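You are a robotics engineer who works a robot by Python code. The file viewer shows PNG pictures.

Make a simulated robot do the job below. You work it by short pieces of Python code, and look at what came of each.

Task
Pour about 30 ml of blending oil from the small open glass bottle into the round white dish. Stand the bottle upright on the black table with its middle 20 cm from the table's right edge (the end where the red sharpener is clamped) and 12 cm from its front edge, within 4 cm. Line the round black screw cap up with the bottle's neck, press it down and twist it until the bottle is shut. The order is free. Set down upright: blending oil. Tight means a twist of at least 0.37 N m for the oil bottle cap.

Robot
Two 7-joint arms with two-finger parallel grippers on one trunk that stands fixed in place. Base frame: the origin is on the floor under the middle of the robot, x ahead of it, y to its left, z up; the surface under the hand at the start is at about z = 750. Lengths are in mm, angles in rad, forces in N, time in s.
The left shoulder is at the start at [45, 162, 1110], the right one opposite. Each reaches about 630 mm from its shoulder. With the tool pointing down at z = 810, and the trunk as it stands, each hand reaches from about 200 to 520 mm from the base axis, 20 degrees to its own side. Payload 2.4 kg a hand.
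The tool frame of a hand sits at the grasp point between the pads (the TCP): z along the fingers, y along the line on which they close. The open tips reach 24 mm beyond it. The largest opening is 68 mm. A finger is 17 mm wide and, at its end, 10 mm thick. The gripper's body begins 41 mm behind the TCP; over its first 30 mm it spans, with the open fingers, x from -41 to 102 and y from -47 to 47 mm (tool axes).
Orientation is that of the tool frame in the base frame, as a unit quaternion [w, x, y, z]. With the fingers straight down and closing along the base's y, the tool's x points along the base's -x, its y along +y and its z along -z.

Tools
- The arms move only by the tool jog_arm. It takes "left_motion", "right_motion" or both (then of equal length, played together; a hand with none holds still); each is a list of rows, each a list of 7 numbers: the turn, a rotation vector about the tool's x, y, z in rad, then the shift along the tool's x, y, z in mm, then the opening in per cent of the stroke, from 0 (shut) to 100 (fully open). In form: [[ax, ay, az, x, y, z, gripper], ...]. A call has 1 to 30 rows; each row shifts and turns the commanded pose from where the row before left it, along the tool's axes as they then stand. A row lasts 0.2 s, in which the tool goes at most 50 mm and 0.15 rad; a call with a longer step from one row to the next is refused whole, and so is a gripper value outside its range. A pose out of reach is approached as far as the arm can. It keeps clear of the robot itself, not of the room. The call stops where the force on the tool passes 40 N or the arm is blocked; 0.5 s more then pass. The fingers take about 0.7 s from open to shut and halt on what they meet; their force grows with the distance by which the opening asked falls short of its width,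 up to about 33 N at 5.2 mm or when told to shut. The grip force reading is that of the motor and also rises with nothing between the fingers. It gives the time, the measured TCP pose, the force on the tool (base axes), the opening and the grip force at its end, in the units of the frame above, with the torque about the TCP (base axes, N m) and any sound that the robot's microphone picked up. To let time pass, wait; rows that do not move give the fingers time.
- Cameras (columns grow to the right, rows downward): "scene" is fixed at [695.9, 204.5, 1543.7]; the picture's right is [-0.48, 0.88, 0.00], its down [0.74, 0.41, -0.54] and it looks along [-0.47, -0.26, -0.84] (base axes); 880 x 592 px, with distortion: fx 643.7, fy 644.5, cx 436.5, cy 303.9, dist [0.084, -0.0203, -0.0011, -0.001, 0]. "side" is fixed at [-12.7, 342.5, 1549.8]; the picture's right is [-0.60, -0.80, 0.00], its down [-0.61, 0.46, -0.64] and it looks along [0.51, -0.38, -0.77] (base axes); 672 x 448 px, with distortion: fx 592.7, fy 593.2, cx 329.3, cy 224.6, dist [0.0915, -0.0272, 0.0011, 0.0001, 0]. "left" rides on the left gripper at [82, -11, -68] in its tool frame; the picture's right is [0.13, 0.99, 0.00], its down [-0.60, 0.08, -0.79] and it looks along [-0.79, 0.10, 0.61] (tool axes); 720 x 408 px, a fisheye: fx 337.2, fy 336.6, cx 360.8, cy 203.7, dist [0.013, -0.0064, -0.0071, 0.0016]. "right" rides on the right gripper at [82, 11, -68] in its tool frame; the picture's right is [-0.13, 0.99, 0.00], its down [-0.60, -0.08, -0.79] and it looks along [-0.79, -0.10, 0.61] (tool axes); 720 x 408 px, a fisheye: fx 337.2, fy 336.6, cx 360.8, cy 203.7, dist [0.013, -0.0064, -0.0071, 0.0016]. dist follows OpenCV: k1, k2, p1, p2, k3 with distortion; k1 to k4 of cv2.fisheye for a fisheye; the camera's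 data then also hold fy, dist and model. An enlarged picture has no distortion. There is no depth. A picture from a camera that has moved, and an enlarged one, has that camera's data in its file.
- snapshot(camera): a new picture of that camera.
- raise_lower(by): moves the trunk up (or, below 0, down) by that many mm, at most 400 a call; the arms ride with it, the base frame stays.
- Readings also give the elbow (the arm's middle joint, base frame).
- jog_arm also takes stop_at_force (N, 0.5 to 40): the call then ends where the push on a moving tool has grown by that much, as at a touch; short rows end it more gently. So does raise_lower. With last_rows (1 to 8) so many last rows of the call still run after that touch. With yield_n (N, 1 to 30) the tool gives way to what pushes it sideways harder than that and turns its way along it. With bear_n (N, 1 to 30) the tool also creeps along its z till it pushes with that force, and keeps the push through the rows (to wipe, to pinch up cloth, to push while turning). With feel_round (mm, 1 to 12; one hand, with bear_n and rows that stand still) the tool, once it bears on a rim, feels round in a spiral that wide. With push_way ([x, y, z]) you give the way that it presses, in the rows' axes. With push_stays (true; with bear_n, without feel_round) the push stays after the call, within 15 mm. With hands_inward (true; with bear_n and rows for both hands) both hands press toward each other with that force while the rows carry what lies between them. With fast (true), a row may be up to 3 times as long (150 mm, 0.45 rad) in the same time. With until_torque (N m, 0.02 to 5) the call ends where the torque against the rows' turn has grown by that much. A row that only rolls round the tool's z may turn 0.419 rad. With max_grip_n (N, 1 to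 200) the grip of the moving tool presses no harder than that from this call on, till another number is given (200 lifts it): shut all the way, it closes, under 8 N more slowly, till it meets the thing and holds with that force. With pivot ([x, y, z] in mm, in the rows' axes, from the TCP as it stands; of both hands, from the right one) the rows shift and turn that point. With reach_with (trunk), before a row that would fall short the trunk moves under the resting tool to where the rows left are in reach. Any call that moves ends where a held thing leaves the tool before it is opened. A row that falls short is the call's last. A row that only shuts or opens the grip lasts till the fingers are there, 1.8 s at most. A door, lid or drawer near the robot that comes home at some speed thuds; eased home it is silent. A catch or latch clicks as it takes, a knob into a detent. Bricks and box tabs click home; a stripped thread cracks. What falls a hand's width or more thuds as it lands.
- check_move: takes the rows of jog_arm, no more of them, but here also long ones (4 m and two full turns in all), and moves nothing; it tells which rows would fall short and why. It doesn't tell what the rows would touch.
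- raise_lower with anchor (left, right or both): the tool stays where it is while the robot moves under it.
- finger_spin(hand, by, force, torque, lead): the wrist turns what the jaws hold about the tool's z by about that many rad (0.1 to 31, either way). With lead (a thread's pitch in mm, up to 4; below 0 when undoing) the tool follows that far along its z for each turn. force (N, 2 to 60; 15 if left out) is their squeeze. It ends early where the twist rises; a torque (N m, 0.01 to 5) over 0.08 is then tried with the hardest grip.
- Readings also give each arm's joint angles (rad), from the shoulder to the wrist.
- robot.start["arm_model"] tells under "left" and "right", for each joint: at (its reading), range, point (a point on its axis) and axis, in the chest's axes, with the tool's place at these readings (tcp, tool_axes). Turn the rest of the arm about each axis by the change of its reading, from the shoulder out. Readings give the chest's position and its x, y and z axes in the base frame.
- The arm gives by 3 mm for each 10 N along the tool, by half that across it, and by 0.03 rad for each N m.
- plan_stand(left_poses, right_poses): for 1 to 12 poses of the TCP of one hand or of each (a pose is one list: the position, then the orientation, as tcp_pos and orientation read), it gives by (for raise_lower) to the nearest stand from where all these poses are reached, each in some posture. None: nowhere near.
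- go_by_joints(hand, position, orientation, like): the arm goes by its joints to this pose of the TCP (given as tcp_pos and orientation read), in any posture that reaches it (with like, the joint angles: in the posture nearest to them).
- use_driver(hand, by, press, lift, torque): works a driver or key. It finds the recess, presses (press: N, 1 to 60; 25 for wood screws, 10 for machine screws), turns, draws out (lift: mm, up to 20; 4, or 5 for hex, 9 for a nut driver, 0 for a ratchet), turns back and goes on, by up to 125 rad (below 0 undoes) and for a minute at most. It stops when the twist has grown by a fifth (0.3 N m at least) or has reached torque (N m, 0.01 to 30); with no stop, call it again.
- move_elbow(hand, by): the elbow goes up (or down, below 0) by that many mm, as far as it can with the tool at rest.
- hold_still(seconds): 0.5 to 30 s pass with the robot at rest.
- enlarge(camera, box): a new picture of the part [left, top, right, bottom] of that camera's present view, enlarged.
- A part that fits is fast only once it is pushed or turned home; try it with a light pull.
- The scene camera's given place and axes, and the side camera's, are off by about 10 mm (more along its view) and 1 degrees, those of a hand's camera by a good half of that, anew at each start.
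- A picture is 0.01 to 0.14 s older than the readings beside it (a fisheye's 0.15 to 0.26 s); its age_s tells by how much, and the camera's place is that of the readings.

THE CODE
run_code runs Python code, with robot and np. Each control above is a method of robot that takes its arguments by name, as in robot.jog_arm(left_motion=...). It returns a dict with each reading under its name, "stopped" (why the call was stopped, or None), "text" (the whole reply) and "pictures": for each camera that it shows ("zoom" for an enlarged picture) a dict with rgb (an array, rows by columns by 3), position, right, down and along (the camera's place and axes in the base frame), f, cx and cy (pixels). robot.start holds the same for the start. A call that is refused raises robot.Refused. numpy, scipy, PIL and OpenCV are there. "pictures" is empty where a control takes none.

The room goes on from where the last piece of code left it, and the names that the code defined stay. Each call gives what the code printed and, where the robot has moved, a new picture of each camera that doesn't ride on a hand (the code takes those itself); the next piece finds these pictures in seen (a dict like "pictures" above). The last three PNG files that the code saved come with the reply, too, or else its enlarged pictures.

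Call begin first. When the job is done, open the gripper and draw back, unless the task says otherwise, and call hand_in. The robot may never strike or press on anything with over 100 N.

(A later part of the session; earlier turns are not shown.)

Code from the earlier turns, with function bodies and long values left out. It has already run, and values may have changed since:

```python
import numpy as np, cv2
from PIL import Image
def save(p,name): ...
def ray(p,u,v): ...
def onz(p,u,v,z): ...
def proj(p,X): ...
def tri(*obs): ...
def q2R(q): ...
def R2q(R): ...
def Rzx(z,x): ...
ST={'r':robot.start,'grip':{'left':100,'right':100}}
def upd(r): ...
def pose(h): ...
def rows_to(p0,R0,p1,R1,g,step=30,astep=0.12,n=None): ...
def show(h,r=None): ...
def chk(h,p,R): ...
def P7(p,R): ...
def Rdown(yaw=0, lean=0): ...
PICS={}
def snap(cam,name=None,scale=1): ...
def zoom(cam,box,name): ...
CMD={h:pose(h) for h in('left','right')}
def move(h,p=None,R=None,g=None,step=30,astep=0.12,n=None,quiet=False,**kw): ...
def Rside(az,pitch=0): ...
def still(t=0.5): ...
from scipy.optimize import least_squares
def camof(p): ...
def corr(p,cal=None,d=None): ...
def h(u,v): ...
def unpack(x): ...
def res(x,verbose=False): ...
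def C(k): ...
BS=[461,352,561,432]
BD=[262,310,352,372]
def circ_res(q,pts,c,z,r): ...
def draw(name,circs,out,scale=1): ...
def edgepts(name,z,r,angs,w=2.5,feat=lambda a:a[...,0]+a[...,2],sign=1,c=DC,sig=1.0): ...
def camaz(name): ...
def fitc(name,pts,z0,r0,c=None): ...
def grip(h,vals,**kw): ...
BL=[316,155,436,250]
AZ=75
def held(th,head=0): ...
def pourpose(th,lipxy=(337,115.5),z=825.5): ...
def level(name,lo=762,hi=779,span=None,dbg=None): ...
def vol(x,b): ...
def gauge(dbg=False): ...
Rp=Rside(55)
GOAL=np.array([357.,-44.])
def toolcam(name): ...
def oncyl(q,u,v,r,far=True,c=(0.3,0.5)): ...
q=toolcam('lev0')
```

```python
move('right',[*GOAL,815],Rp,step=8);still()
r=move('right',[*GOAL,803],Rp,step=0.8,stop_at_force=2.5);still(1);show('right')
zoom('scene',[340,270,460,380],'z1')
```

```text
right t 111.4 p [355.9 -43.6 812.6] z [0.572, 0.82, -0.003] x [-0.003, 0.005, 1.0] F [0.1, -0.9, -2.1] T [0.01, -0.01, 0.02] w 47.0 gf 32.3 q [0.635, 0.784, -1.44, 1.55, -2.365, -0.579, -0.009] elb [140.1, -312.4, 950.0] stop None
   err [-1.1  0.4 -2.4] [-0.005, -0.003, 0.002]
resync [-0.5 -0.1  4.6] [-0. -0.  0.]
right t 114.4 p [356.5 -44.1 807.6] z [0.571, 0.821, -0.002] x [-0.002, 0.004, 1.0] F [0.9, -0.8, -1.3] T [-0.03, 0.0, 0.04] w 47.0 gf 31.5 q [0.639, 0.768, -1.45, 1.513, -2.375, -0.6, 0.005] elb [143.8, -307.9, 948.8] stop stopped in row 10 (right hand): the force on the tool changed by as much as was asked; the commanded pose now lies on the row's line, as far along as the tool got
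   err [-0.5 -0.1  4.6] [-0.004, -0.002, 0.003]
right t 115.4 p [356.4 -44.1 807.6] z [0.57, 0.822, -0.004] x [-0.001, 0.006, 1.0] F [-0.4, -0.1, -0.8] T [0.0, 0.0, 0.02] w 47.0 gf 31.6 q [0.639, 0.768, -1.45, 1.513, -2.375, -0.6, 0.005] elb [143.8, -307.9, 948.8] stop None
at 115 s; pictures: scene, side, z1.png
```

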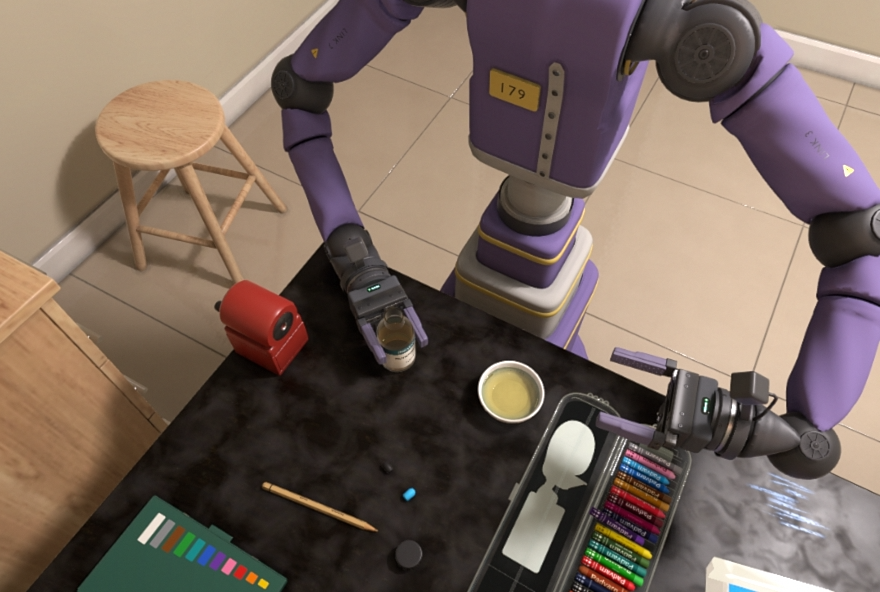

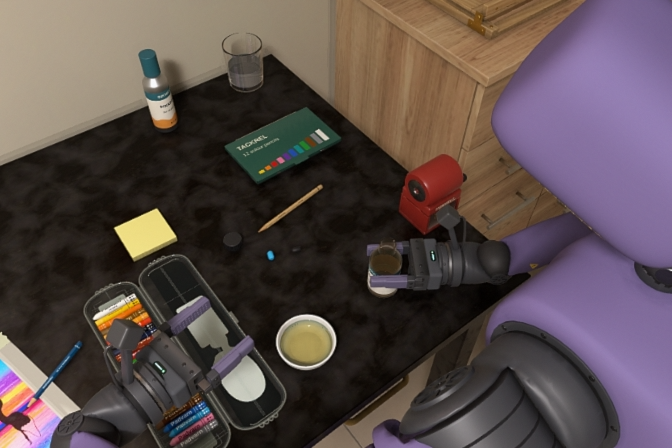

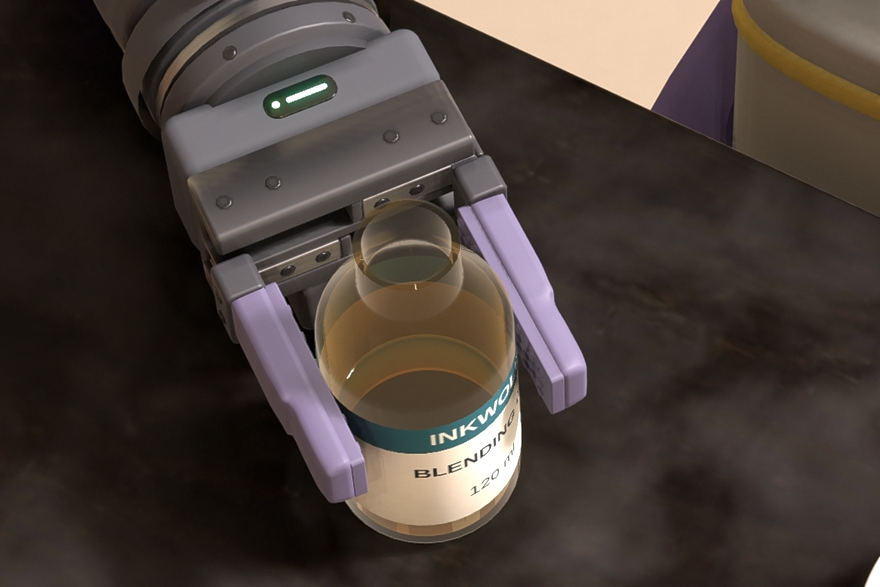

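```python
p,R=CMD['right'];move('right',p+[0,0,-0.5],n=1)
grip('right',[60,66,70,74,80,90,100,100])
p,R=CMD['right'];move('right',p-65*R[:,2]+[0,0,3],step=10)
move('right',CMD['right'][0]+[0,0,50],step=20);still();snap('right','r11',1.5)
move('left',[400,240,960],Rside(-60,45));
move('left',[450,170,900],Rdown(0,10));still();snap('left','l6',1.5)
for lean in (0,10,15,20,25): print(lean);chk('left',[568.5,100,777],Rdown(-5,lean))
```

```text
right t 115.7 p [356.4 -44.1 807.6] z [0.571, 0.821, -0.003] x [-0.003, 0.006, 1.0] F [0.6, -0.1, -1.6] T [0.01, -0.02, 0.02] w 47.0 gf 31.3 q [0.639, 0.768, -1.45, 1.513, -2.375, -0.6, 0.005] elb [143.8, -307.9, 948.8] stop None
   err [-0.1  0.   0.5] [-0.003, -0.001, 0.0]
right t 118.3 p [357.3 -43.9 807.4] z [0.57, 0.822, -0.003] x [-0.005, 0.007, 1.0] F [0.4, 0.3, 0.0] T [0.02, -0.04, 0.0] w 68.0 gf 0.0 q [0.639, 0.764, -1.452, 1.508, -2.377, -0.604, 0.005] elb [143.3, -308.6, 947.6] stop None
right t 120.2 p [318.8 -98.9 811.7] z [0.57, 0.822, -0.001] x [-0.004, 0.004, 1.0] F [-0.4, 0.6, 0.2] T [0.0, -0.01, 0.03] w 68.0 gf 0.0 q [0.576, 0.983, -1.485, 1.627, -2.407, -0.735, 0.019] elb [117.9, -347.0, 976.9] stop None
   err [-0.57 -1.45  1.47] [-0.001, -0.002, 0.002]
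right t 121.3 p [320.2 -97.2 862.8] z [0.571, 0.821, -0.005] x [-0.005, 0.009, 1.0] F [0.0, 0.5, -0.7] T [-0.02, 0.0, -0.01] w 68.0 gf 0.1 q [0.6, 1.126, -1.422, 1.888, -2.325, -0.592, -0.028] elb [106.5, -366.8, 1004.8] stop None
   err [0.83 0.25 2.57] [-0.005, -0.003, 0.0]
left t 123.9 p [396.9 238.2 960.9] z [0.347, -0.612, -0.71] x [0.358, -0.614, 0.704] F [0.1, 0.0, -1.0] T [-0.02, 0.02, 0.03] w 67.9 gf 0.1 q [0.895, 1.285, -0.756, 1.712, 1.932, -1.082, 2.314] elb [116.1, 387.8, 1065.5] stop None
   err [-3.1 -1.8  0.9] [0.001, 0.008, -0.002]
left t 128.2 p [447.3 165.2 899.3] z [0.171, 0.002, -0.985] x [-0.985, 0.004, -0.171] F [-0.3, 0.2, -0.8] T [0.03, 0.0, -0.02] w 67.9 gf 0.0 q [1.306, 0.691, -1.203, 1.503, 1.161, -1.546, 0.737] elb [234.8, 294.4, 1050.4] stop None
   err [-2.7 -4.8 -0.7] [0.002, 0.002, -0.004]
0
left hand would fall short: row 2 (row 2: the arm is stretched; short by 92.0 mm and 0.105 rad; no clear posture reaches the last pose from here; with reach_with the robot looks for a place from which the rows are in reach)
10
left hand would fall short: row 2 (row 2: the arm is stretched; short by 75.0 mm and 0.035 rad; the last pose is in reach with the trunk moved by -200.0 mm; with reach_with the robot looks for a place from which the rows are in reach)
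15
left hand would fall short: row 2 (row 2: the arm is stretched; short by 65.0 mm and 0.052 rad; the last pose is in reach with the trunk moved by -150.0 mm; with reach_with the robot looks for a place from which the rows are in reach)
20
left hand would fall short: row 2 (row 2: the arm is stretched; short by 53.0 mm and 0.052 rad; the last pose is in reach with the trunk moved by -100.0 mm; with reach_with the robot looks for a place from which the rows are in reach)
25
left hand would fall short: row 2 (row 2: the arm is stretched; short by 39.0 mm and 0.052 rad; the last pose is in reach with the trunk moved by -200.0 mm; with reach_with the robot looks for a place from which the rows are in reach)
at 129 s; pictures: scene, side, r11.png, l6.png
```

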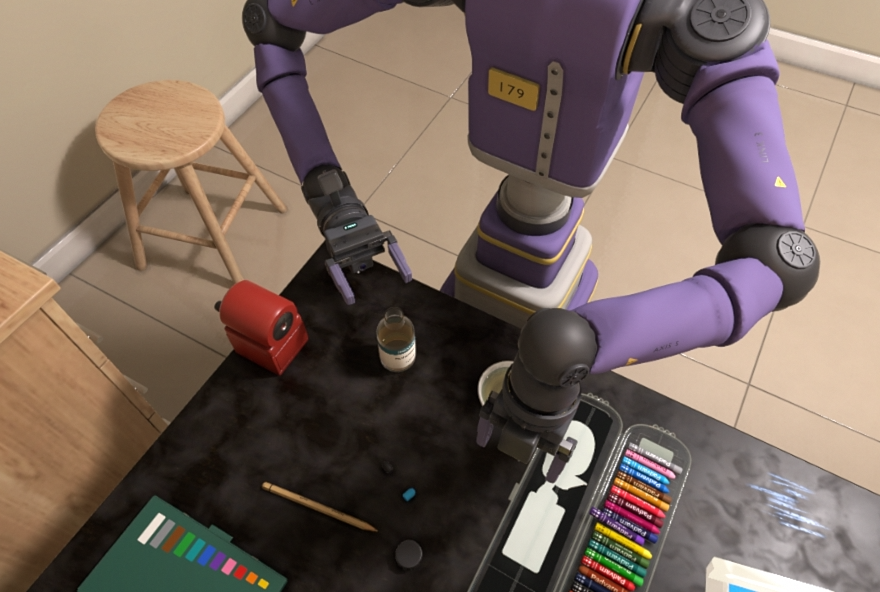

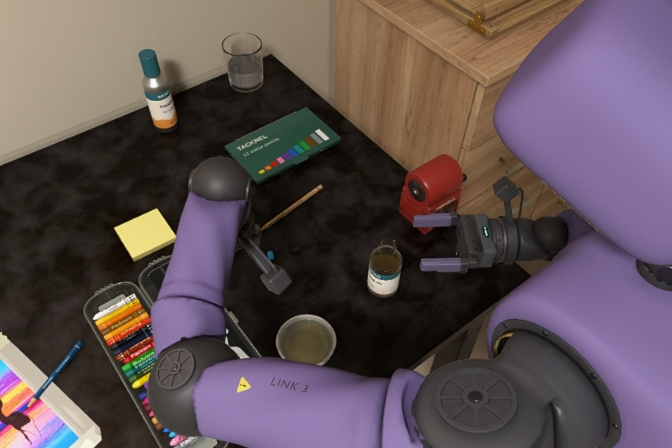

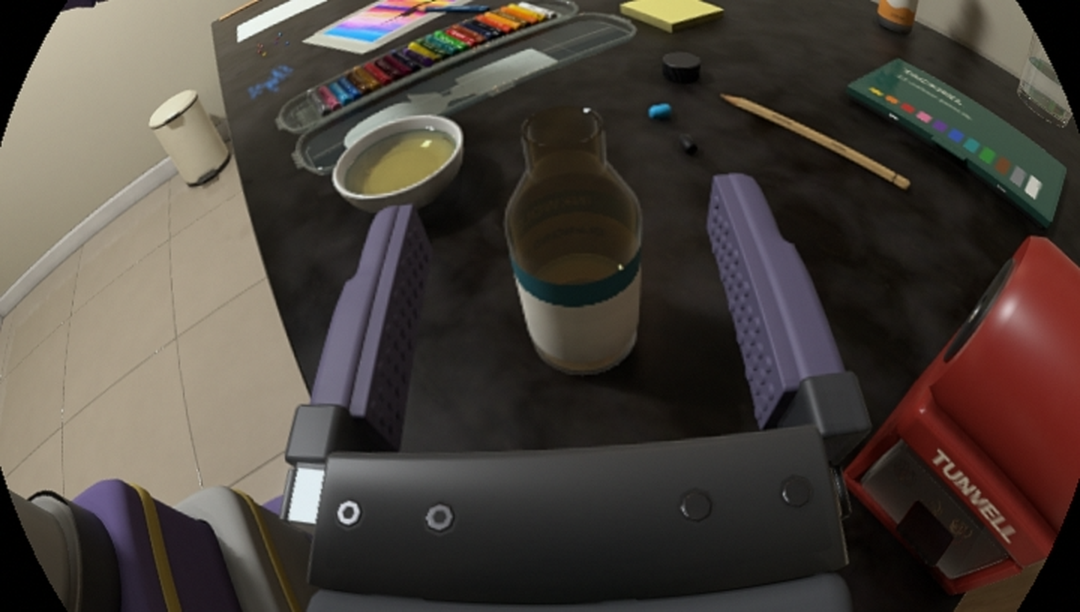

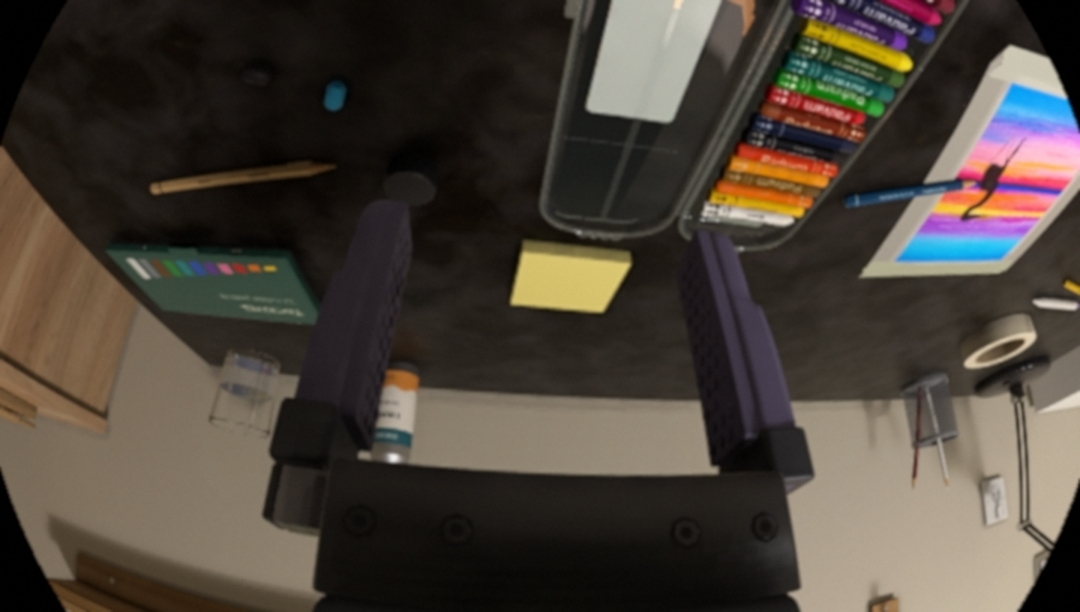

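```python
move('right',[305,-120,900],step=20)
def trunk(by,anchor='both'):
    r=upd(robot.raise_lower(by=by,anchor=anchor));still();print(r['stopped'],r['chest position'],r['chest axes'],r['trunk travel left (down, up)'])
    for h_ in('left','right'): show(h_);CMD[h_]=pose(h_)
trunk(-90);trunk(-70)
for lean in (0,10,15,20,25): print(lean);chk('left',[568.5,100,777],Rdown(-5,lean))
```

```text
right t 129.7 p [ 306.7 -121.6  898.6] z [0.571, 0.821, -0.002] x [-0.005, 0.006, 1.0] F [0.4, 0.4, -0.1] T [0.02, 0.01, 0.02] w 68.0 gf 0.0 q [0.614, 1.312, -1.408, 2.056, -2.314, -0.597, 0.009] elb [90.3, -388.0, 1035.4] stop None
   err [ 1.7 -1.6 -1.4] [-0.002, -0.003, 0.001]
None [42.9, -0.4, 1023.5] [[0.9869, 0.0001, -0.1615], [0.0, 1.0, 0.0006], [0.1615, -0.0006, 0.9869]] [-236.0, 614.0]
left t 132.2 p [447.9 166.4 899.7] z [0.169, 0.004, -0.986] x [-0.986, 0.004, -0.169] F [0.6, -0.4, 1.2] T [-0.03, 0.01, -0.01] w 67.9 gf 0.1 q [1.543, 0.719, -1.112, 1.602, 1.3, -1.789, 0.787] elb [252.9, 305.2, 995.0] stop None
right t 132.2 p [ 305.7 -123.2  900.3] z [0.57, 0.822, -0.001] x [-0.004, 0.004, 1.0] F [-0.2, 0.3, 0.1] T [-0.03, 0.01, -0.01] w 68.0 gf 0.1 q [0.757, 1.593, -1.278, 2.417, -2.135, -0.447, 0.019] elb [72.5, -403.4, 1006.8] stop None
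None [51.1, -0.7, 988.2] [[0.9822, 0.0001, -0.1881], [0.0, 1.0, 0.0005], [0.1881, -0.0005, 0.9822]] [-204.0, 645.0]
left t 133.9 p [447.2 166.9 900.6] z [0.169, 0.004, -0.986] x [-0.986, 0.004, -0.169] F [0.7, 0.0, -1.5] T [0.03, -0.03, -0.03] w 67.9 gf 0.2 q [1.653, 0.714, -1.084, 1.604, 1.36, -1.876, 0.805] elb [260.7, 300.2, 977.7] stop None
right t 133.9 p [ 305.4 -123.3  900.2] z [0.57, 0.822, -0.001] x [-0.004, 0.004, 1.0] F [-0.7, -0.5, -1.0] T [-0.01, 0.0, 0.02] w 68.0 gf 0.1 q [0.768, 1.709, -1.147, 2.525, -2.059, -0.412, 0.065] elb [67.9, -399.8, 997.2] stop None
0
left hand would fall short: row 2 (row 2: the arm is stretched; short by 53.0 mm and 0.052 rad; no clear posture reaches the last pose from here; it does with the tool turned by [-0.052, -0.524, 0.0] rad about the base axes; with reach_with the robot looks for a place from which the rows are in reach)
10
left hand would fall short: row 2 (row 2: the arm is stretched; short by 22.0 mm and 0.017 rad; the last pose is in reach with the trunk moved by -100.0 mm; with reach_with the robot looks for a place from which the rows are in reach)
15
left hand would fall short: row 2 (row 2: the arm is stretched; short by 4.0 mm and 0.0 rad; the last pose is in reach with the trunk moved by -50.0 mm; with reach_with the robot looks for a place from which the rows are in reach)
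20
every row is in reach
25
every row is in reach
at 134 s; pictures: scene, side
```

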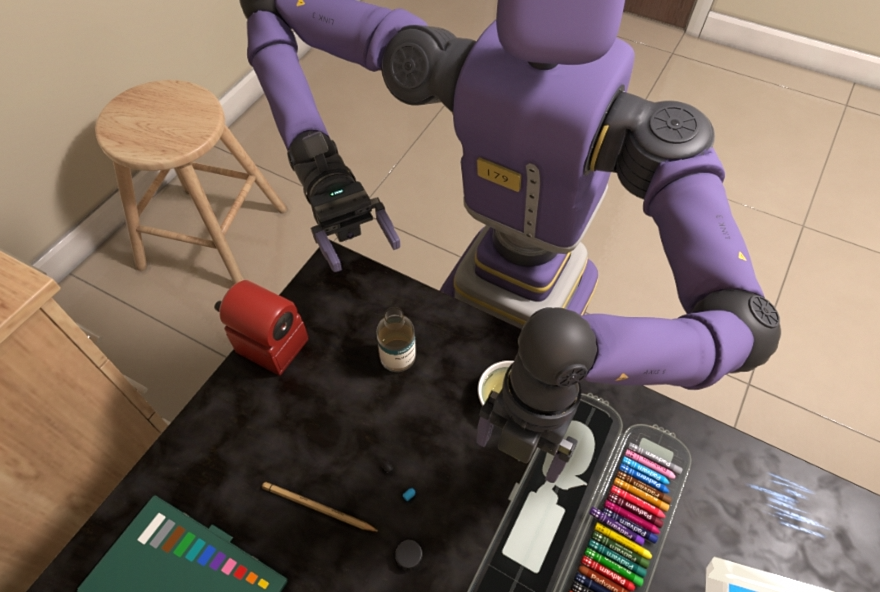

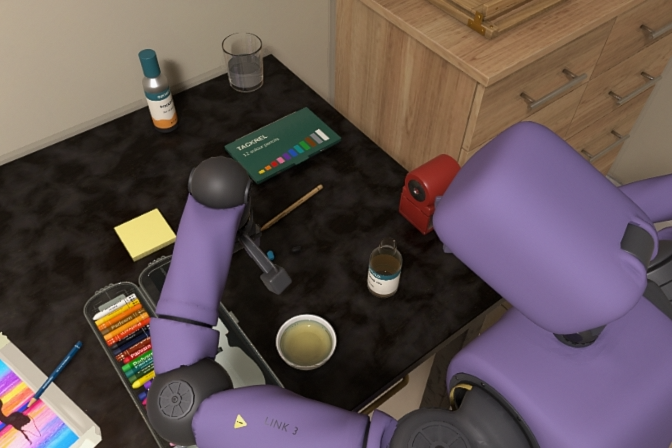

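```python
Rc=Rdown(-5,22);fdir=np.array([np.cos(np.radians(-5)),np.sin(np.radians(-5)),0])
PC=np.array([568.5,100,777.5])-7.5*fdir
move('left',PC-10*fdir+[0,0,50],Rc,g=68,step=20);still(1)
snap('left','l7',1.5)
uv=proj(C('l7'),[568.5,100,760])[0];print(uv)
zoom('left',[uv[0]-70,uv[1]-60,uv[0]+70,uv[1]+80],'cl');zoom('right',[300,20,480,140],'cr')
```

```text
left t 136.5 p [550.2 101.  826.1] z [0.372, -0.03, -0.928] x [-0.924, 0.08, -0.373] F [-0.6, -0.4, -1.0] T [0.0, 0.0, 0.0] w 46.1 gf 0.1 q [1.58, 0.361, -1.241, 1.08, 1.084, -1.403, 0.586] elb [292.7, 223.6, 954.5] stop None
   err [-0.87 -0.53 -1.4 ] [0.002, 0.001, 0.002]
[364.89  78.96]
at 138 s; pictures: scene, side, l7.png, cl.png, cr.png
```

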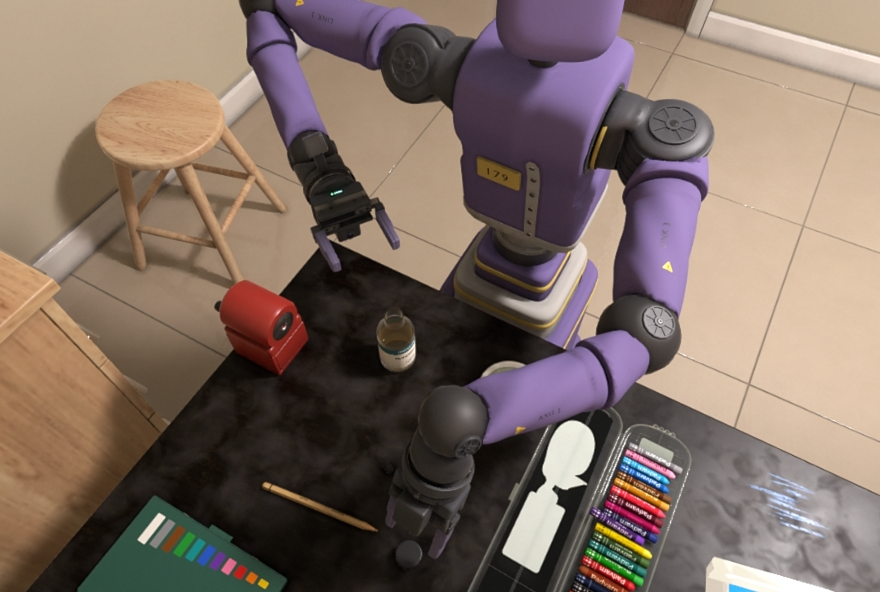

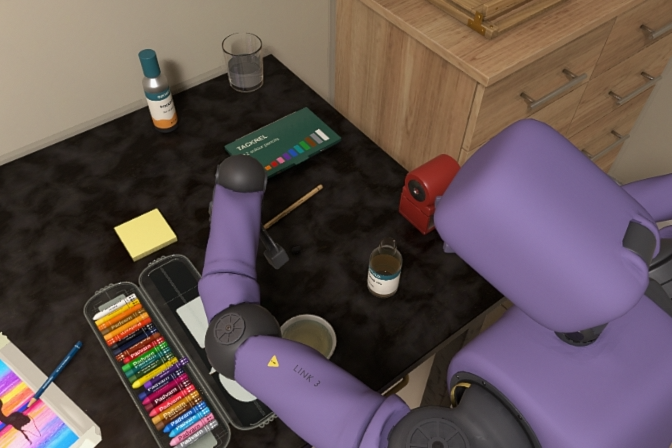

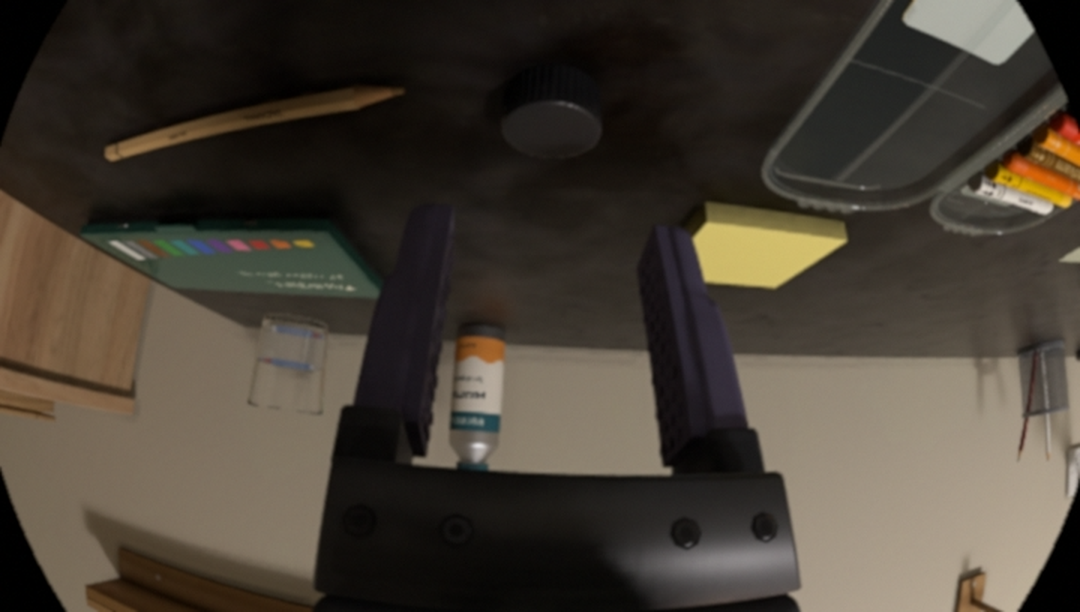

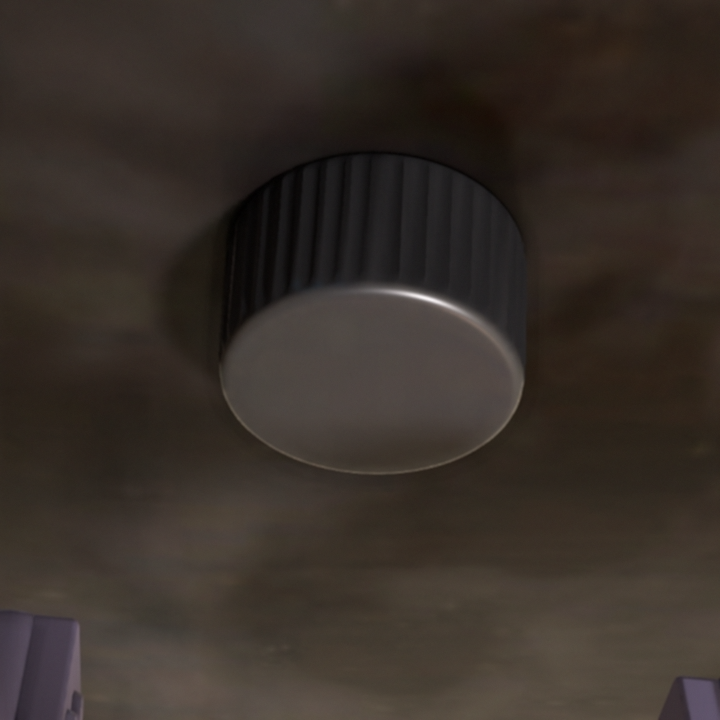

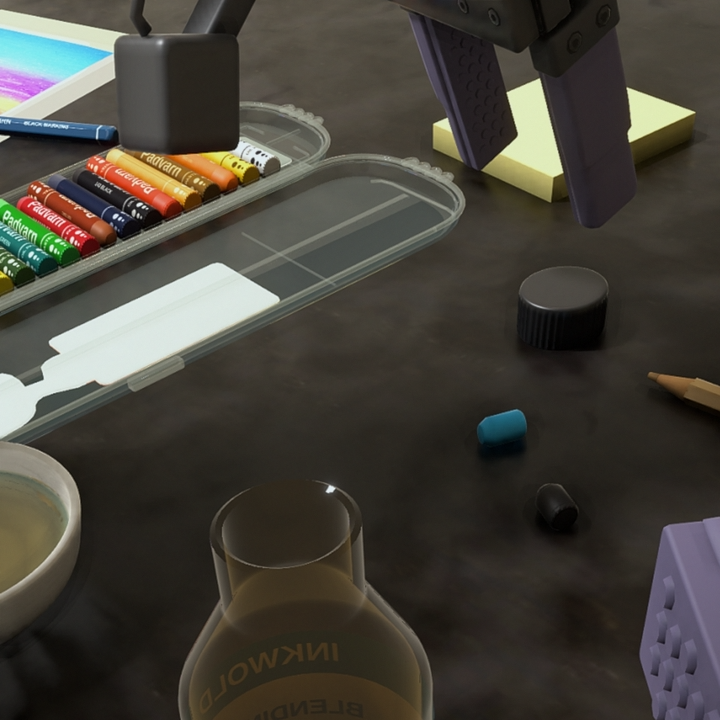

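```python
def fitcap(name,top,bot,zb=750,x0=(568,100,765,15)):
    q=C(name)
    so=least_squares(lambda x:circ_res(q,top,x[:2],x[2],x[3])+circ_res(q,bot,x[:2],zb,x[3]),x0);print(so.x,np.std(so.fun));return so.x
cp=fitcap('cl',[(220,372),(524,380),(372,474),(375,283),(260,440),(490,438),(270,310),(480,315)],[(378,152),(300,168),(460,175)])
PC=np.array([cp[0],cp[1],777.5])-7.0*fdir+[0.8,0.5,1]
chk('left',PC,Rc)
move('left',PC+[0,0,15],Rc,step=10)
move('left',PC,Rc,step=2,stop_at_force=3);still()
zoom('left',[260,70,470,250],'cl');zoom('right',[380,20,480,120],'cr');zoom('scene',[360,500,470,590],'cs')
```

```text
[569.85 101.56 763.93  14.69] 0.21015830391951992
every row is in reach
left t 138.8 p [562.5 103.5 791.9] z [0.372, -0.03, -0.928] x [-0.924, 0.08, -0.373] F [0.3, -0.9, -0.5] T [-0.01, 0.01, 0.02] w 46.1 gf 0.0 q [1.532, 0.284, -1.248, 0.892, 1.059, -1.293, 0.497] elb [298.0, 204.9, 946.5] stop None
   err [-1.18  0.83 -1.6 ] [0.002, 0.001, 0.002]
left t 141.3 p [564.3 103.7 778.6] z [0.372, -0.03, -0.928] x [-0.924, 0.08, -0.373] F [0.0, -0.8, -0.5] T [0.0, 0.0, -0.01] w 46.1 gf 0.2 q [1.503, 0.281, -1.251, 0.878, 1.045, -1.258, 0.494] elb [295.7, 203.3, 938.9] stop None
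   err [0.62 1.03 0.1 ] [0.002, 0.001, 0.002]
at 142 s; pictures: scene, side, cl.png, cr.png, cs.png
```

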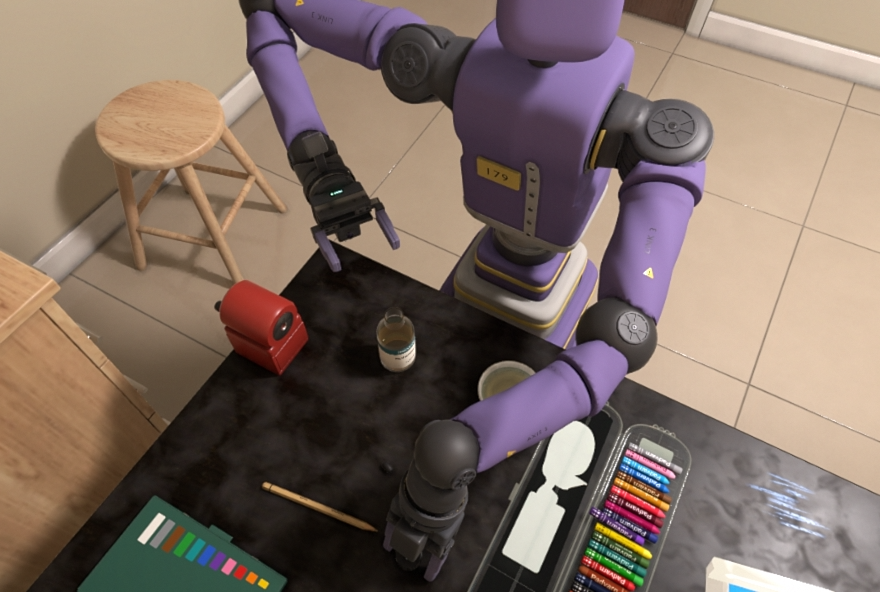

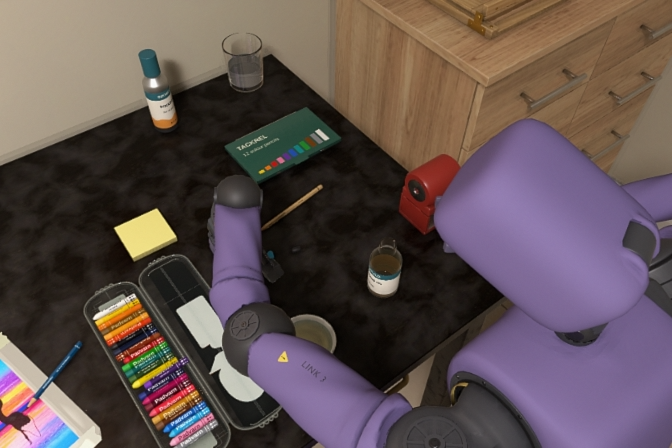

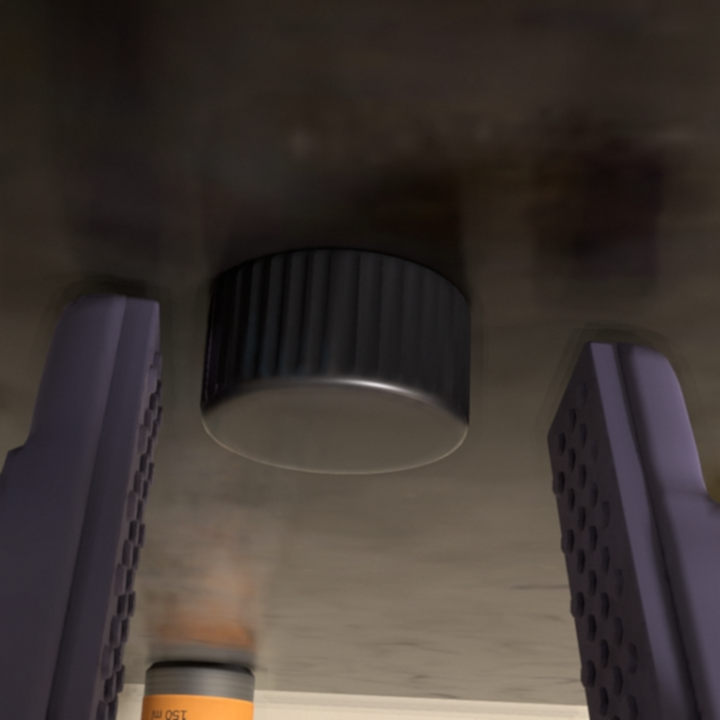

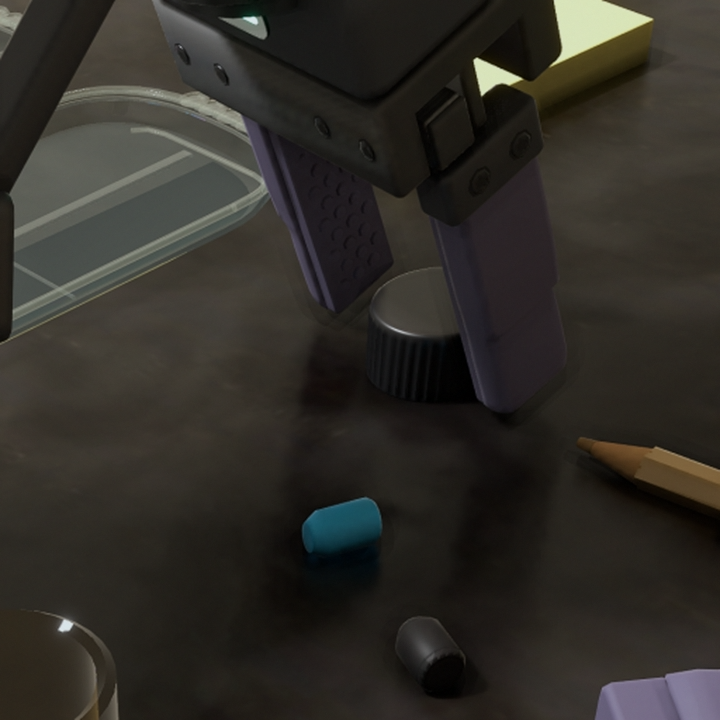

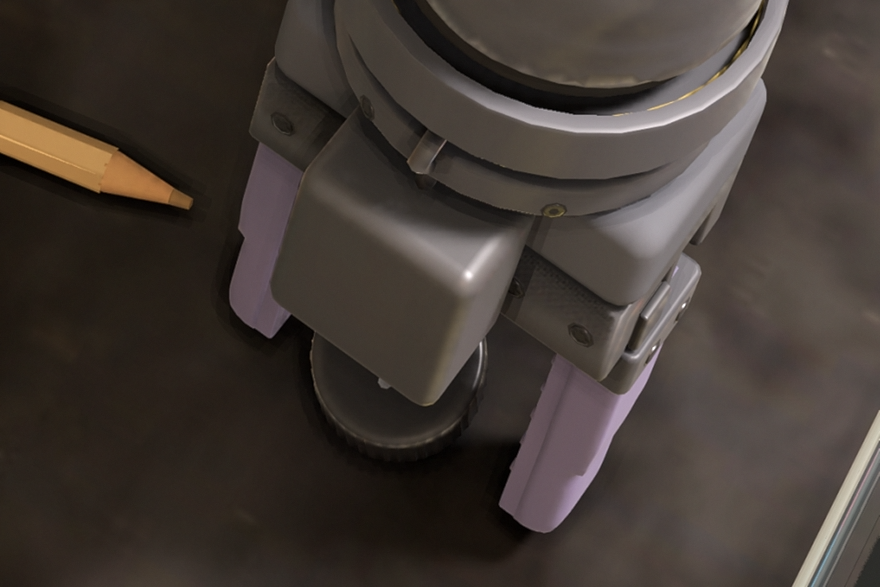

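```python
move('left',PC+[-0.5,-2.2,-0.5],n=2);PC=CMD['left'][0].copy()
grip('left',[58,50,45,40,35,30,30,30]);still()
move('left',PC+[-4,0,25],step=6);still();zoom('left',[260,70,470,250],'cl')
Rc2=Rdown(-30,22);f2=np.array([np.cos(np.radians(-30)),np.sin(np.radians(-30)),0])
PC2=np.array([478,112,PC[2]])-7*f2
if ST['r']['left_grip_width']>24:
    move('left',PC2+[0,0,25],Rc2,step=12,astep=0.07);still()
    snap('left','l8',1.5);chk('left',[478,112,776],Rdown(-30))
```

```text
left t 142.5 p [563.8 100.6 778. ] z [0.372, -0.03, -0.928] x [-0.924, 0.08, -0.373] F [0.0, 0.4, 0.2] T [-0.03, 0.0, 0.02] w 46.1 gf 0.0 q [1.504, 0.274, -1.251, 0.873, 1.044, -1.26, 0.496] elb [296.9, 201.8, 939.5] stop None
   err [0.62 0.13 0.  ] [0.002, 0.001, 0.002]
left t 144.7 p [562.4 102.2 779.4] z [0.369, -0.028, -0.929] x [-0.926, 0.08, -0.37] F [-0.6, -0.1, 0.4] T [0.0, -0.01, -0.02] w 28.4 gf 32.6 q [1.504, 0.278, -1.25, 0.88, 1.045, -1.265, 0.499] elb [297.4, 205.7, 936.9] stop None
left t 146.8 p [558.4  99.6 802.7] z [0.37, -0.027, -0.928] x [-0.925, 0.078, -0.371] F [-0.1, 0.5, -0.4] T [0.03, 0.06, -0.06] w 28.4 gf 32.3 q [1.539, 0.311, -1.232, 0.972, 1.051, -1.342, 0.538] elb [293.8, 213.3, 942.6] stop None
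   err [-0.78 -0.87 -0.3 ] [0.004, 0.003, 0.004]
left t 149.8 p [472.5 115.3 801.2] z [0.321, -0.185, -0.929] x [-0.807, 0.461, -0.37] F [0.0, -0.5, -0.2] T [0.01, 0.02, -0.03] w 28.4 gf 32.3 q [1.4, 0.702, -1.183, 1.646, 1.178, -1.375, 0.351] elb [252.2, 297.0, 926.7] stop None
   err [ 0.56 -0.2  -1.8 ] [0.001, 0.005, 0.004]
every row is in reach
at 150 s; pictures: scene, side, cl.png, l8.png
```

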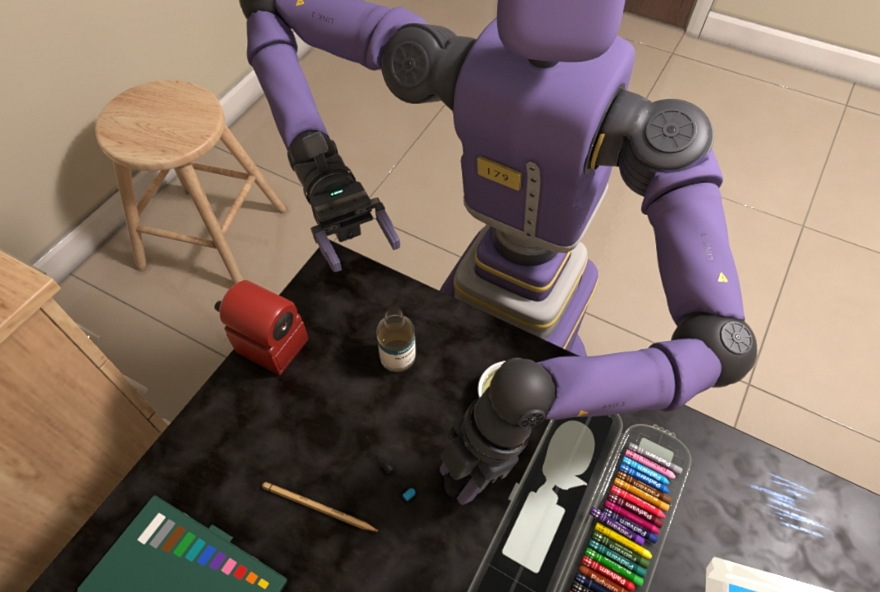

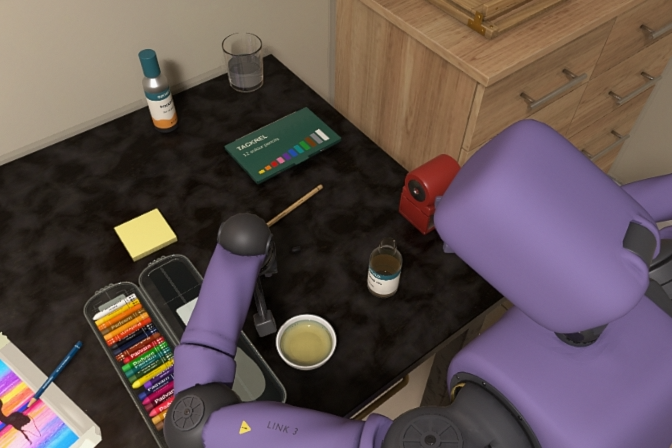

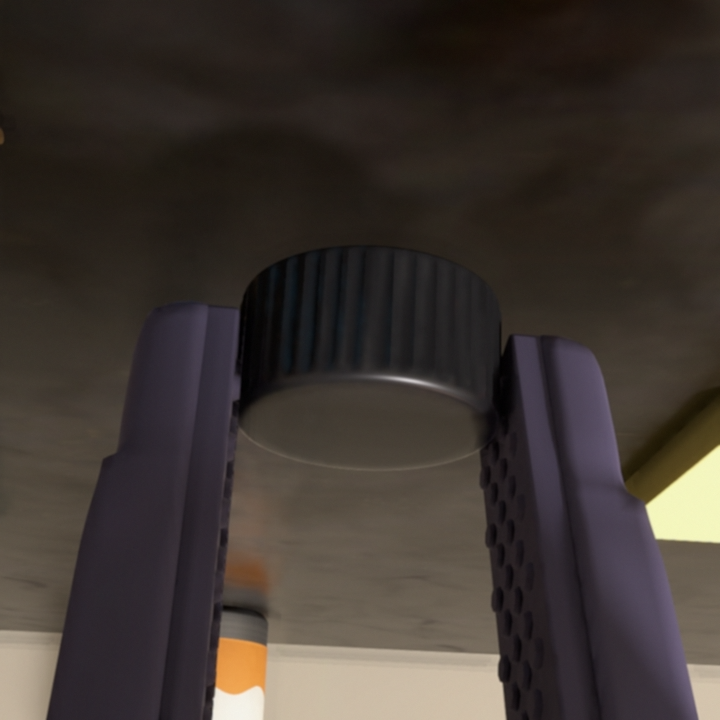

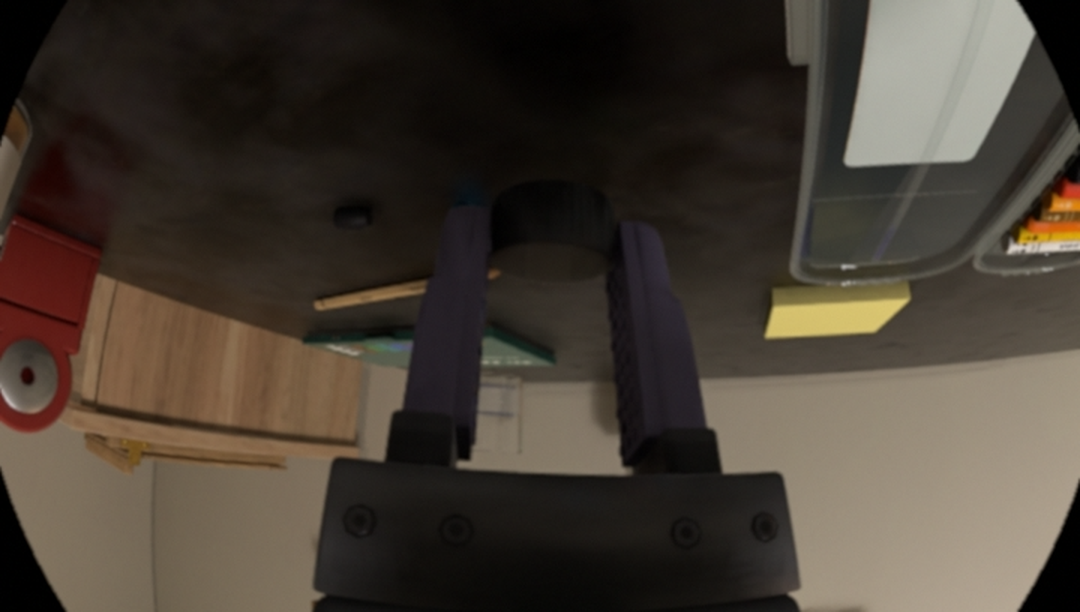

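```python
move('left',PC2+[0,0,7],step=6);still()
move('left',PC2+[0,0,-2],step=0.8,stop_at_force=2.5);still();show('left')
grip('left',[40,45,55,68,68])
move('left',CMD['left'][0]+[0,0,25],step=8)
Rv=Rdown(-30)
move('left',[478,112,795],Rv,step=8,astep=0.07);still(1)
zoom('left',[270,20,460,200],'cl');zoom('right',[290,30,410,130],'cr')
```

```text
left t 151.3 p [474.8 116.4 785.1] z [0.326, -0.186, -0.927] x [-0.804, 0.46, -0.376] F [-0.2, 0.0, 0.3] T [0.01, 0.01, -0.01] w 28.4 gf 32.4 q [1.382, 0.707, -1.227, 1.628, 1.164, -1.312, 0.347] elb [255.3, 297.0, 926.2] stop None
   err [2.86 0.9  0.1 ] [-0.0, -0.001, 0.004]
resync [-0.14  0.3   3.1 ] [-0. -0.  0.]
left t 154.2 p [471.8 115.8 779.1] z [0.326, -0.188, -0.926] x [-0.804, 0.46, -0.376] F [1.1, 0.4, 0.3] T [-0.02, 0.0, -0.02] w 28.4 gf 32.2 q [1.367, 0.705, -1.232, 1.632, 1.152, -1.3, 0.353] elb [251.4, 295.7, 923.7] stop stopped in row 9 (left hand): the force on the tool changed by as much as was asked; the commanded pose now lies on the row's line, as far along as the tool got
   err [-0.14  0.3   3.1 ] [-0.002, -0.001, 0.004]
left t 154.7 p [471.8 115.8 779.1] z [0.326, -0.188, -0.926] x [-0.804, 0.46, -0.376] F [0.5, -0.3, -0.1] T [-0.04, 0.01, 0.0] w 28.4 gf 32.5 q [1.367, 0.705, -1.232, 1.632, 1.152, -1.3, 0.353] elb [252.1, 298.7, 920.4] stop None
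left t 156.3 p [471.8 116.2 778.7] z [0.32, -0.181, -0.93] x [-0.807, 0.462, -0.368] F [0.9, 0.2, 0.3] T [-0.01, -0.01, -0.01] w 45.7 gf 0.0 q [1.367, 0.702, -1.232, 1.627, 1.152, -1.304, 0.351] elb [251.2, 297.3, 920.6] stop None
left t 157.6 p [473.6 116.8 803.6] z [0.322, -0.186, -0.928] x [-0.805, 0.462, -0.372] F [0.6, 0.7, -0.1] T [0.02, 0.02, 0.01] w 45.7 gf 0.2 q [1.417, 0.707, -1.204, 1.642, 1.192, -1.367, 0.353] elb [254.9, 301.1, 930.3] stop None
   err [ 1.8  1.  -0.5] [0.003, 0.004, -0.001]
left t 159.7 p [478.9 114.3 794.3] z [0.0, 0.008, -1.0] x [-0.866, 0.5, 0.004] F [0.1, 0.6, 0.7] T [0.02, 0.01, 0.0] w 45.7 gf 0.1 q [1.543, 0.419, -1.286, 1.164, 1.306, -1.672, 0.18] elb [287.8, 236.1, 946.5] stop None
   err [ 0.9  2.3 -0.7] [0.008, -0.0, -0.0]
at 161 s; pictures: scene, side, cl.png, cr.png
```

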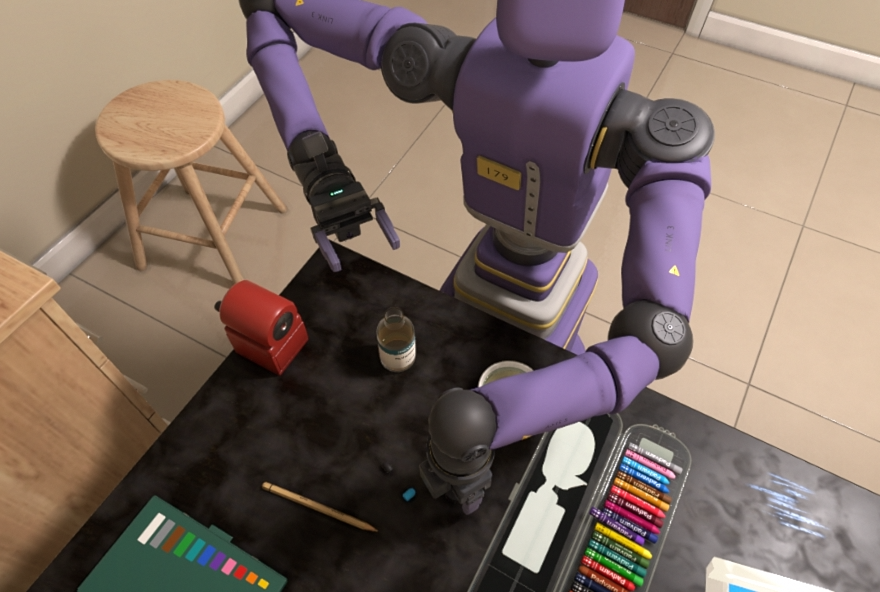

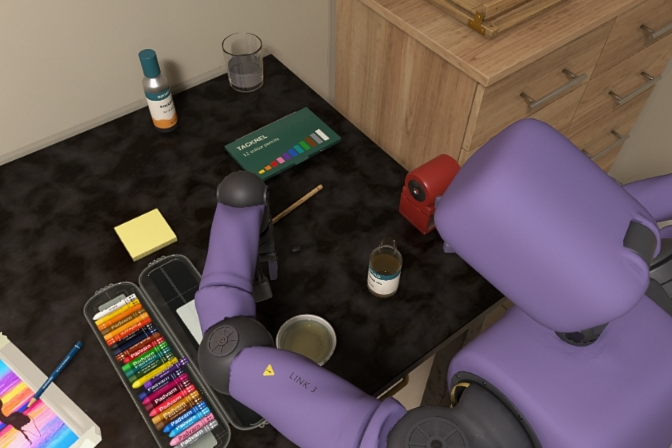

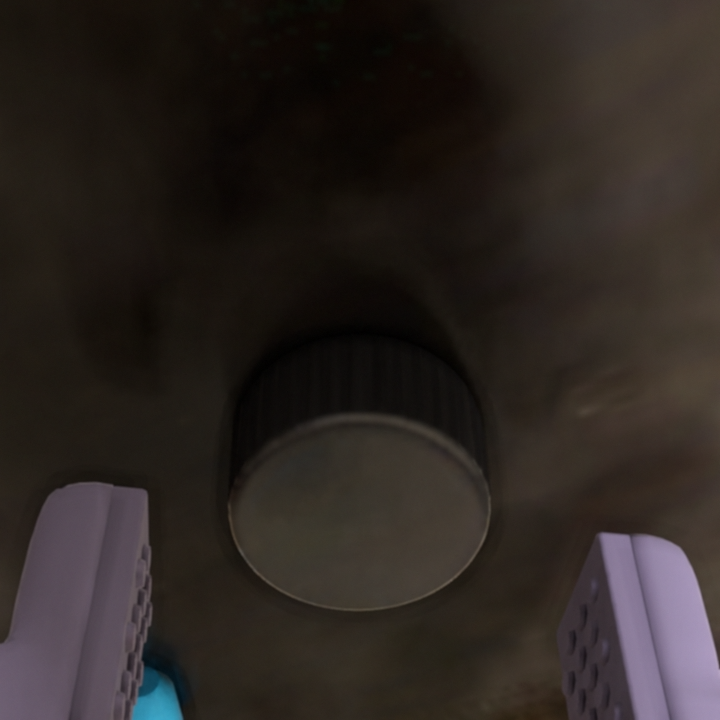

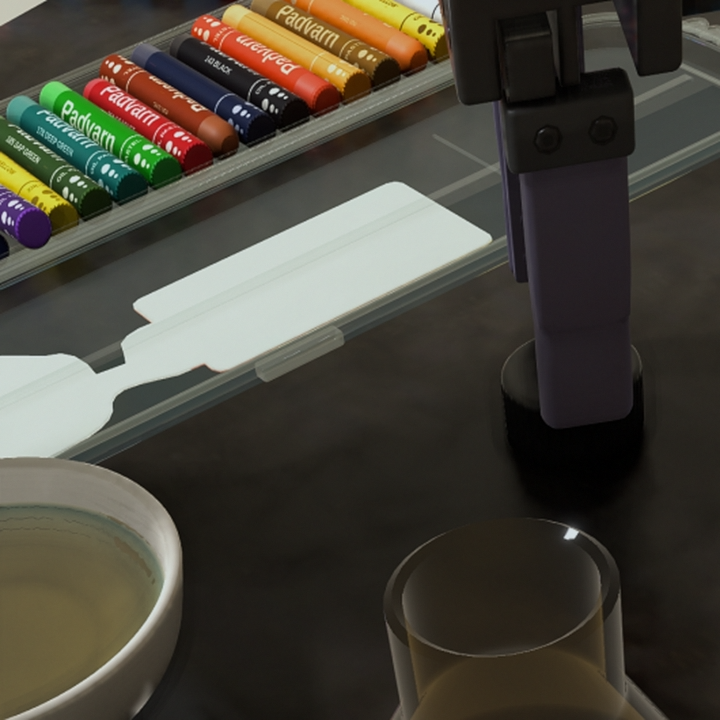

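```python
cp=fitcap('cl',[(228,510),(491,510),(360,610),(360,413),(270,583),(450,580),(270,443),(450,440)],[(362,335),(290,355),(435,355)],x0=(478,112,764,14.7))
pm,Rm=PICS['cl']['tcp'];print('in tool',Rm.T@(np.array([cp[0],cp[1],cp[2]])-pm),pm)
dxy=np.array([cp[0],cp[1]])-pm[:2]
p=CMD['left'][0].copy();p[:2]+=dxy;p[2]=782
move('left',p,step=5);p[2]=776.3;move('left',p,step=1.5,stop_at_force=3);still(1)
zoom('left',[270,60,460,230],'cl');zoom('right',[350,50,420,120],'cr')
```

```text
[480.96 114.56 763.76  14.86] 0.1225084364353921
in tool [-1.78  1.04 30.54] [478.9 114.3 794.3]
left t 161.6 p [479.2 113.4 781.7] z [-0.0, 0.006, -1.0] x [-0.866, 0.5, 0.003] F [0.7, 0.3, 0.1] T [-0.01, 0.0, -0.01] w 45.7 gf 0.1 q [1.515, 0.412, -1.293, 1.15, 1.29, -1.642, 0.171] elb [289.1, 233.4, 941.1] stop None
   err [-0.86  1.14 -0.3 ] [0.006, 0.0, -0.0]
left t 162.8 p [481.9 113.  775.5] z [0.0, 0.008, -1.0] x [-0.866, 0.5, 0.004] F [-0.4, 0.5, -0.5] T [0.01, -0.02, 0.01] w 45.7 gf 0.0 q [1.506, 0.405, -1.297, 1.131, 1.283, -1.628, 0.162] elb [288.6, 234.4, 940.4] stop None
   err [ 1.84  0.74 -0.8 ] [0.008, -0.0, -0.0]
at 164 s; pictures: scene, side, cl.png, cr.png
```

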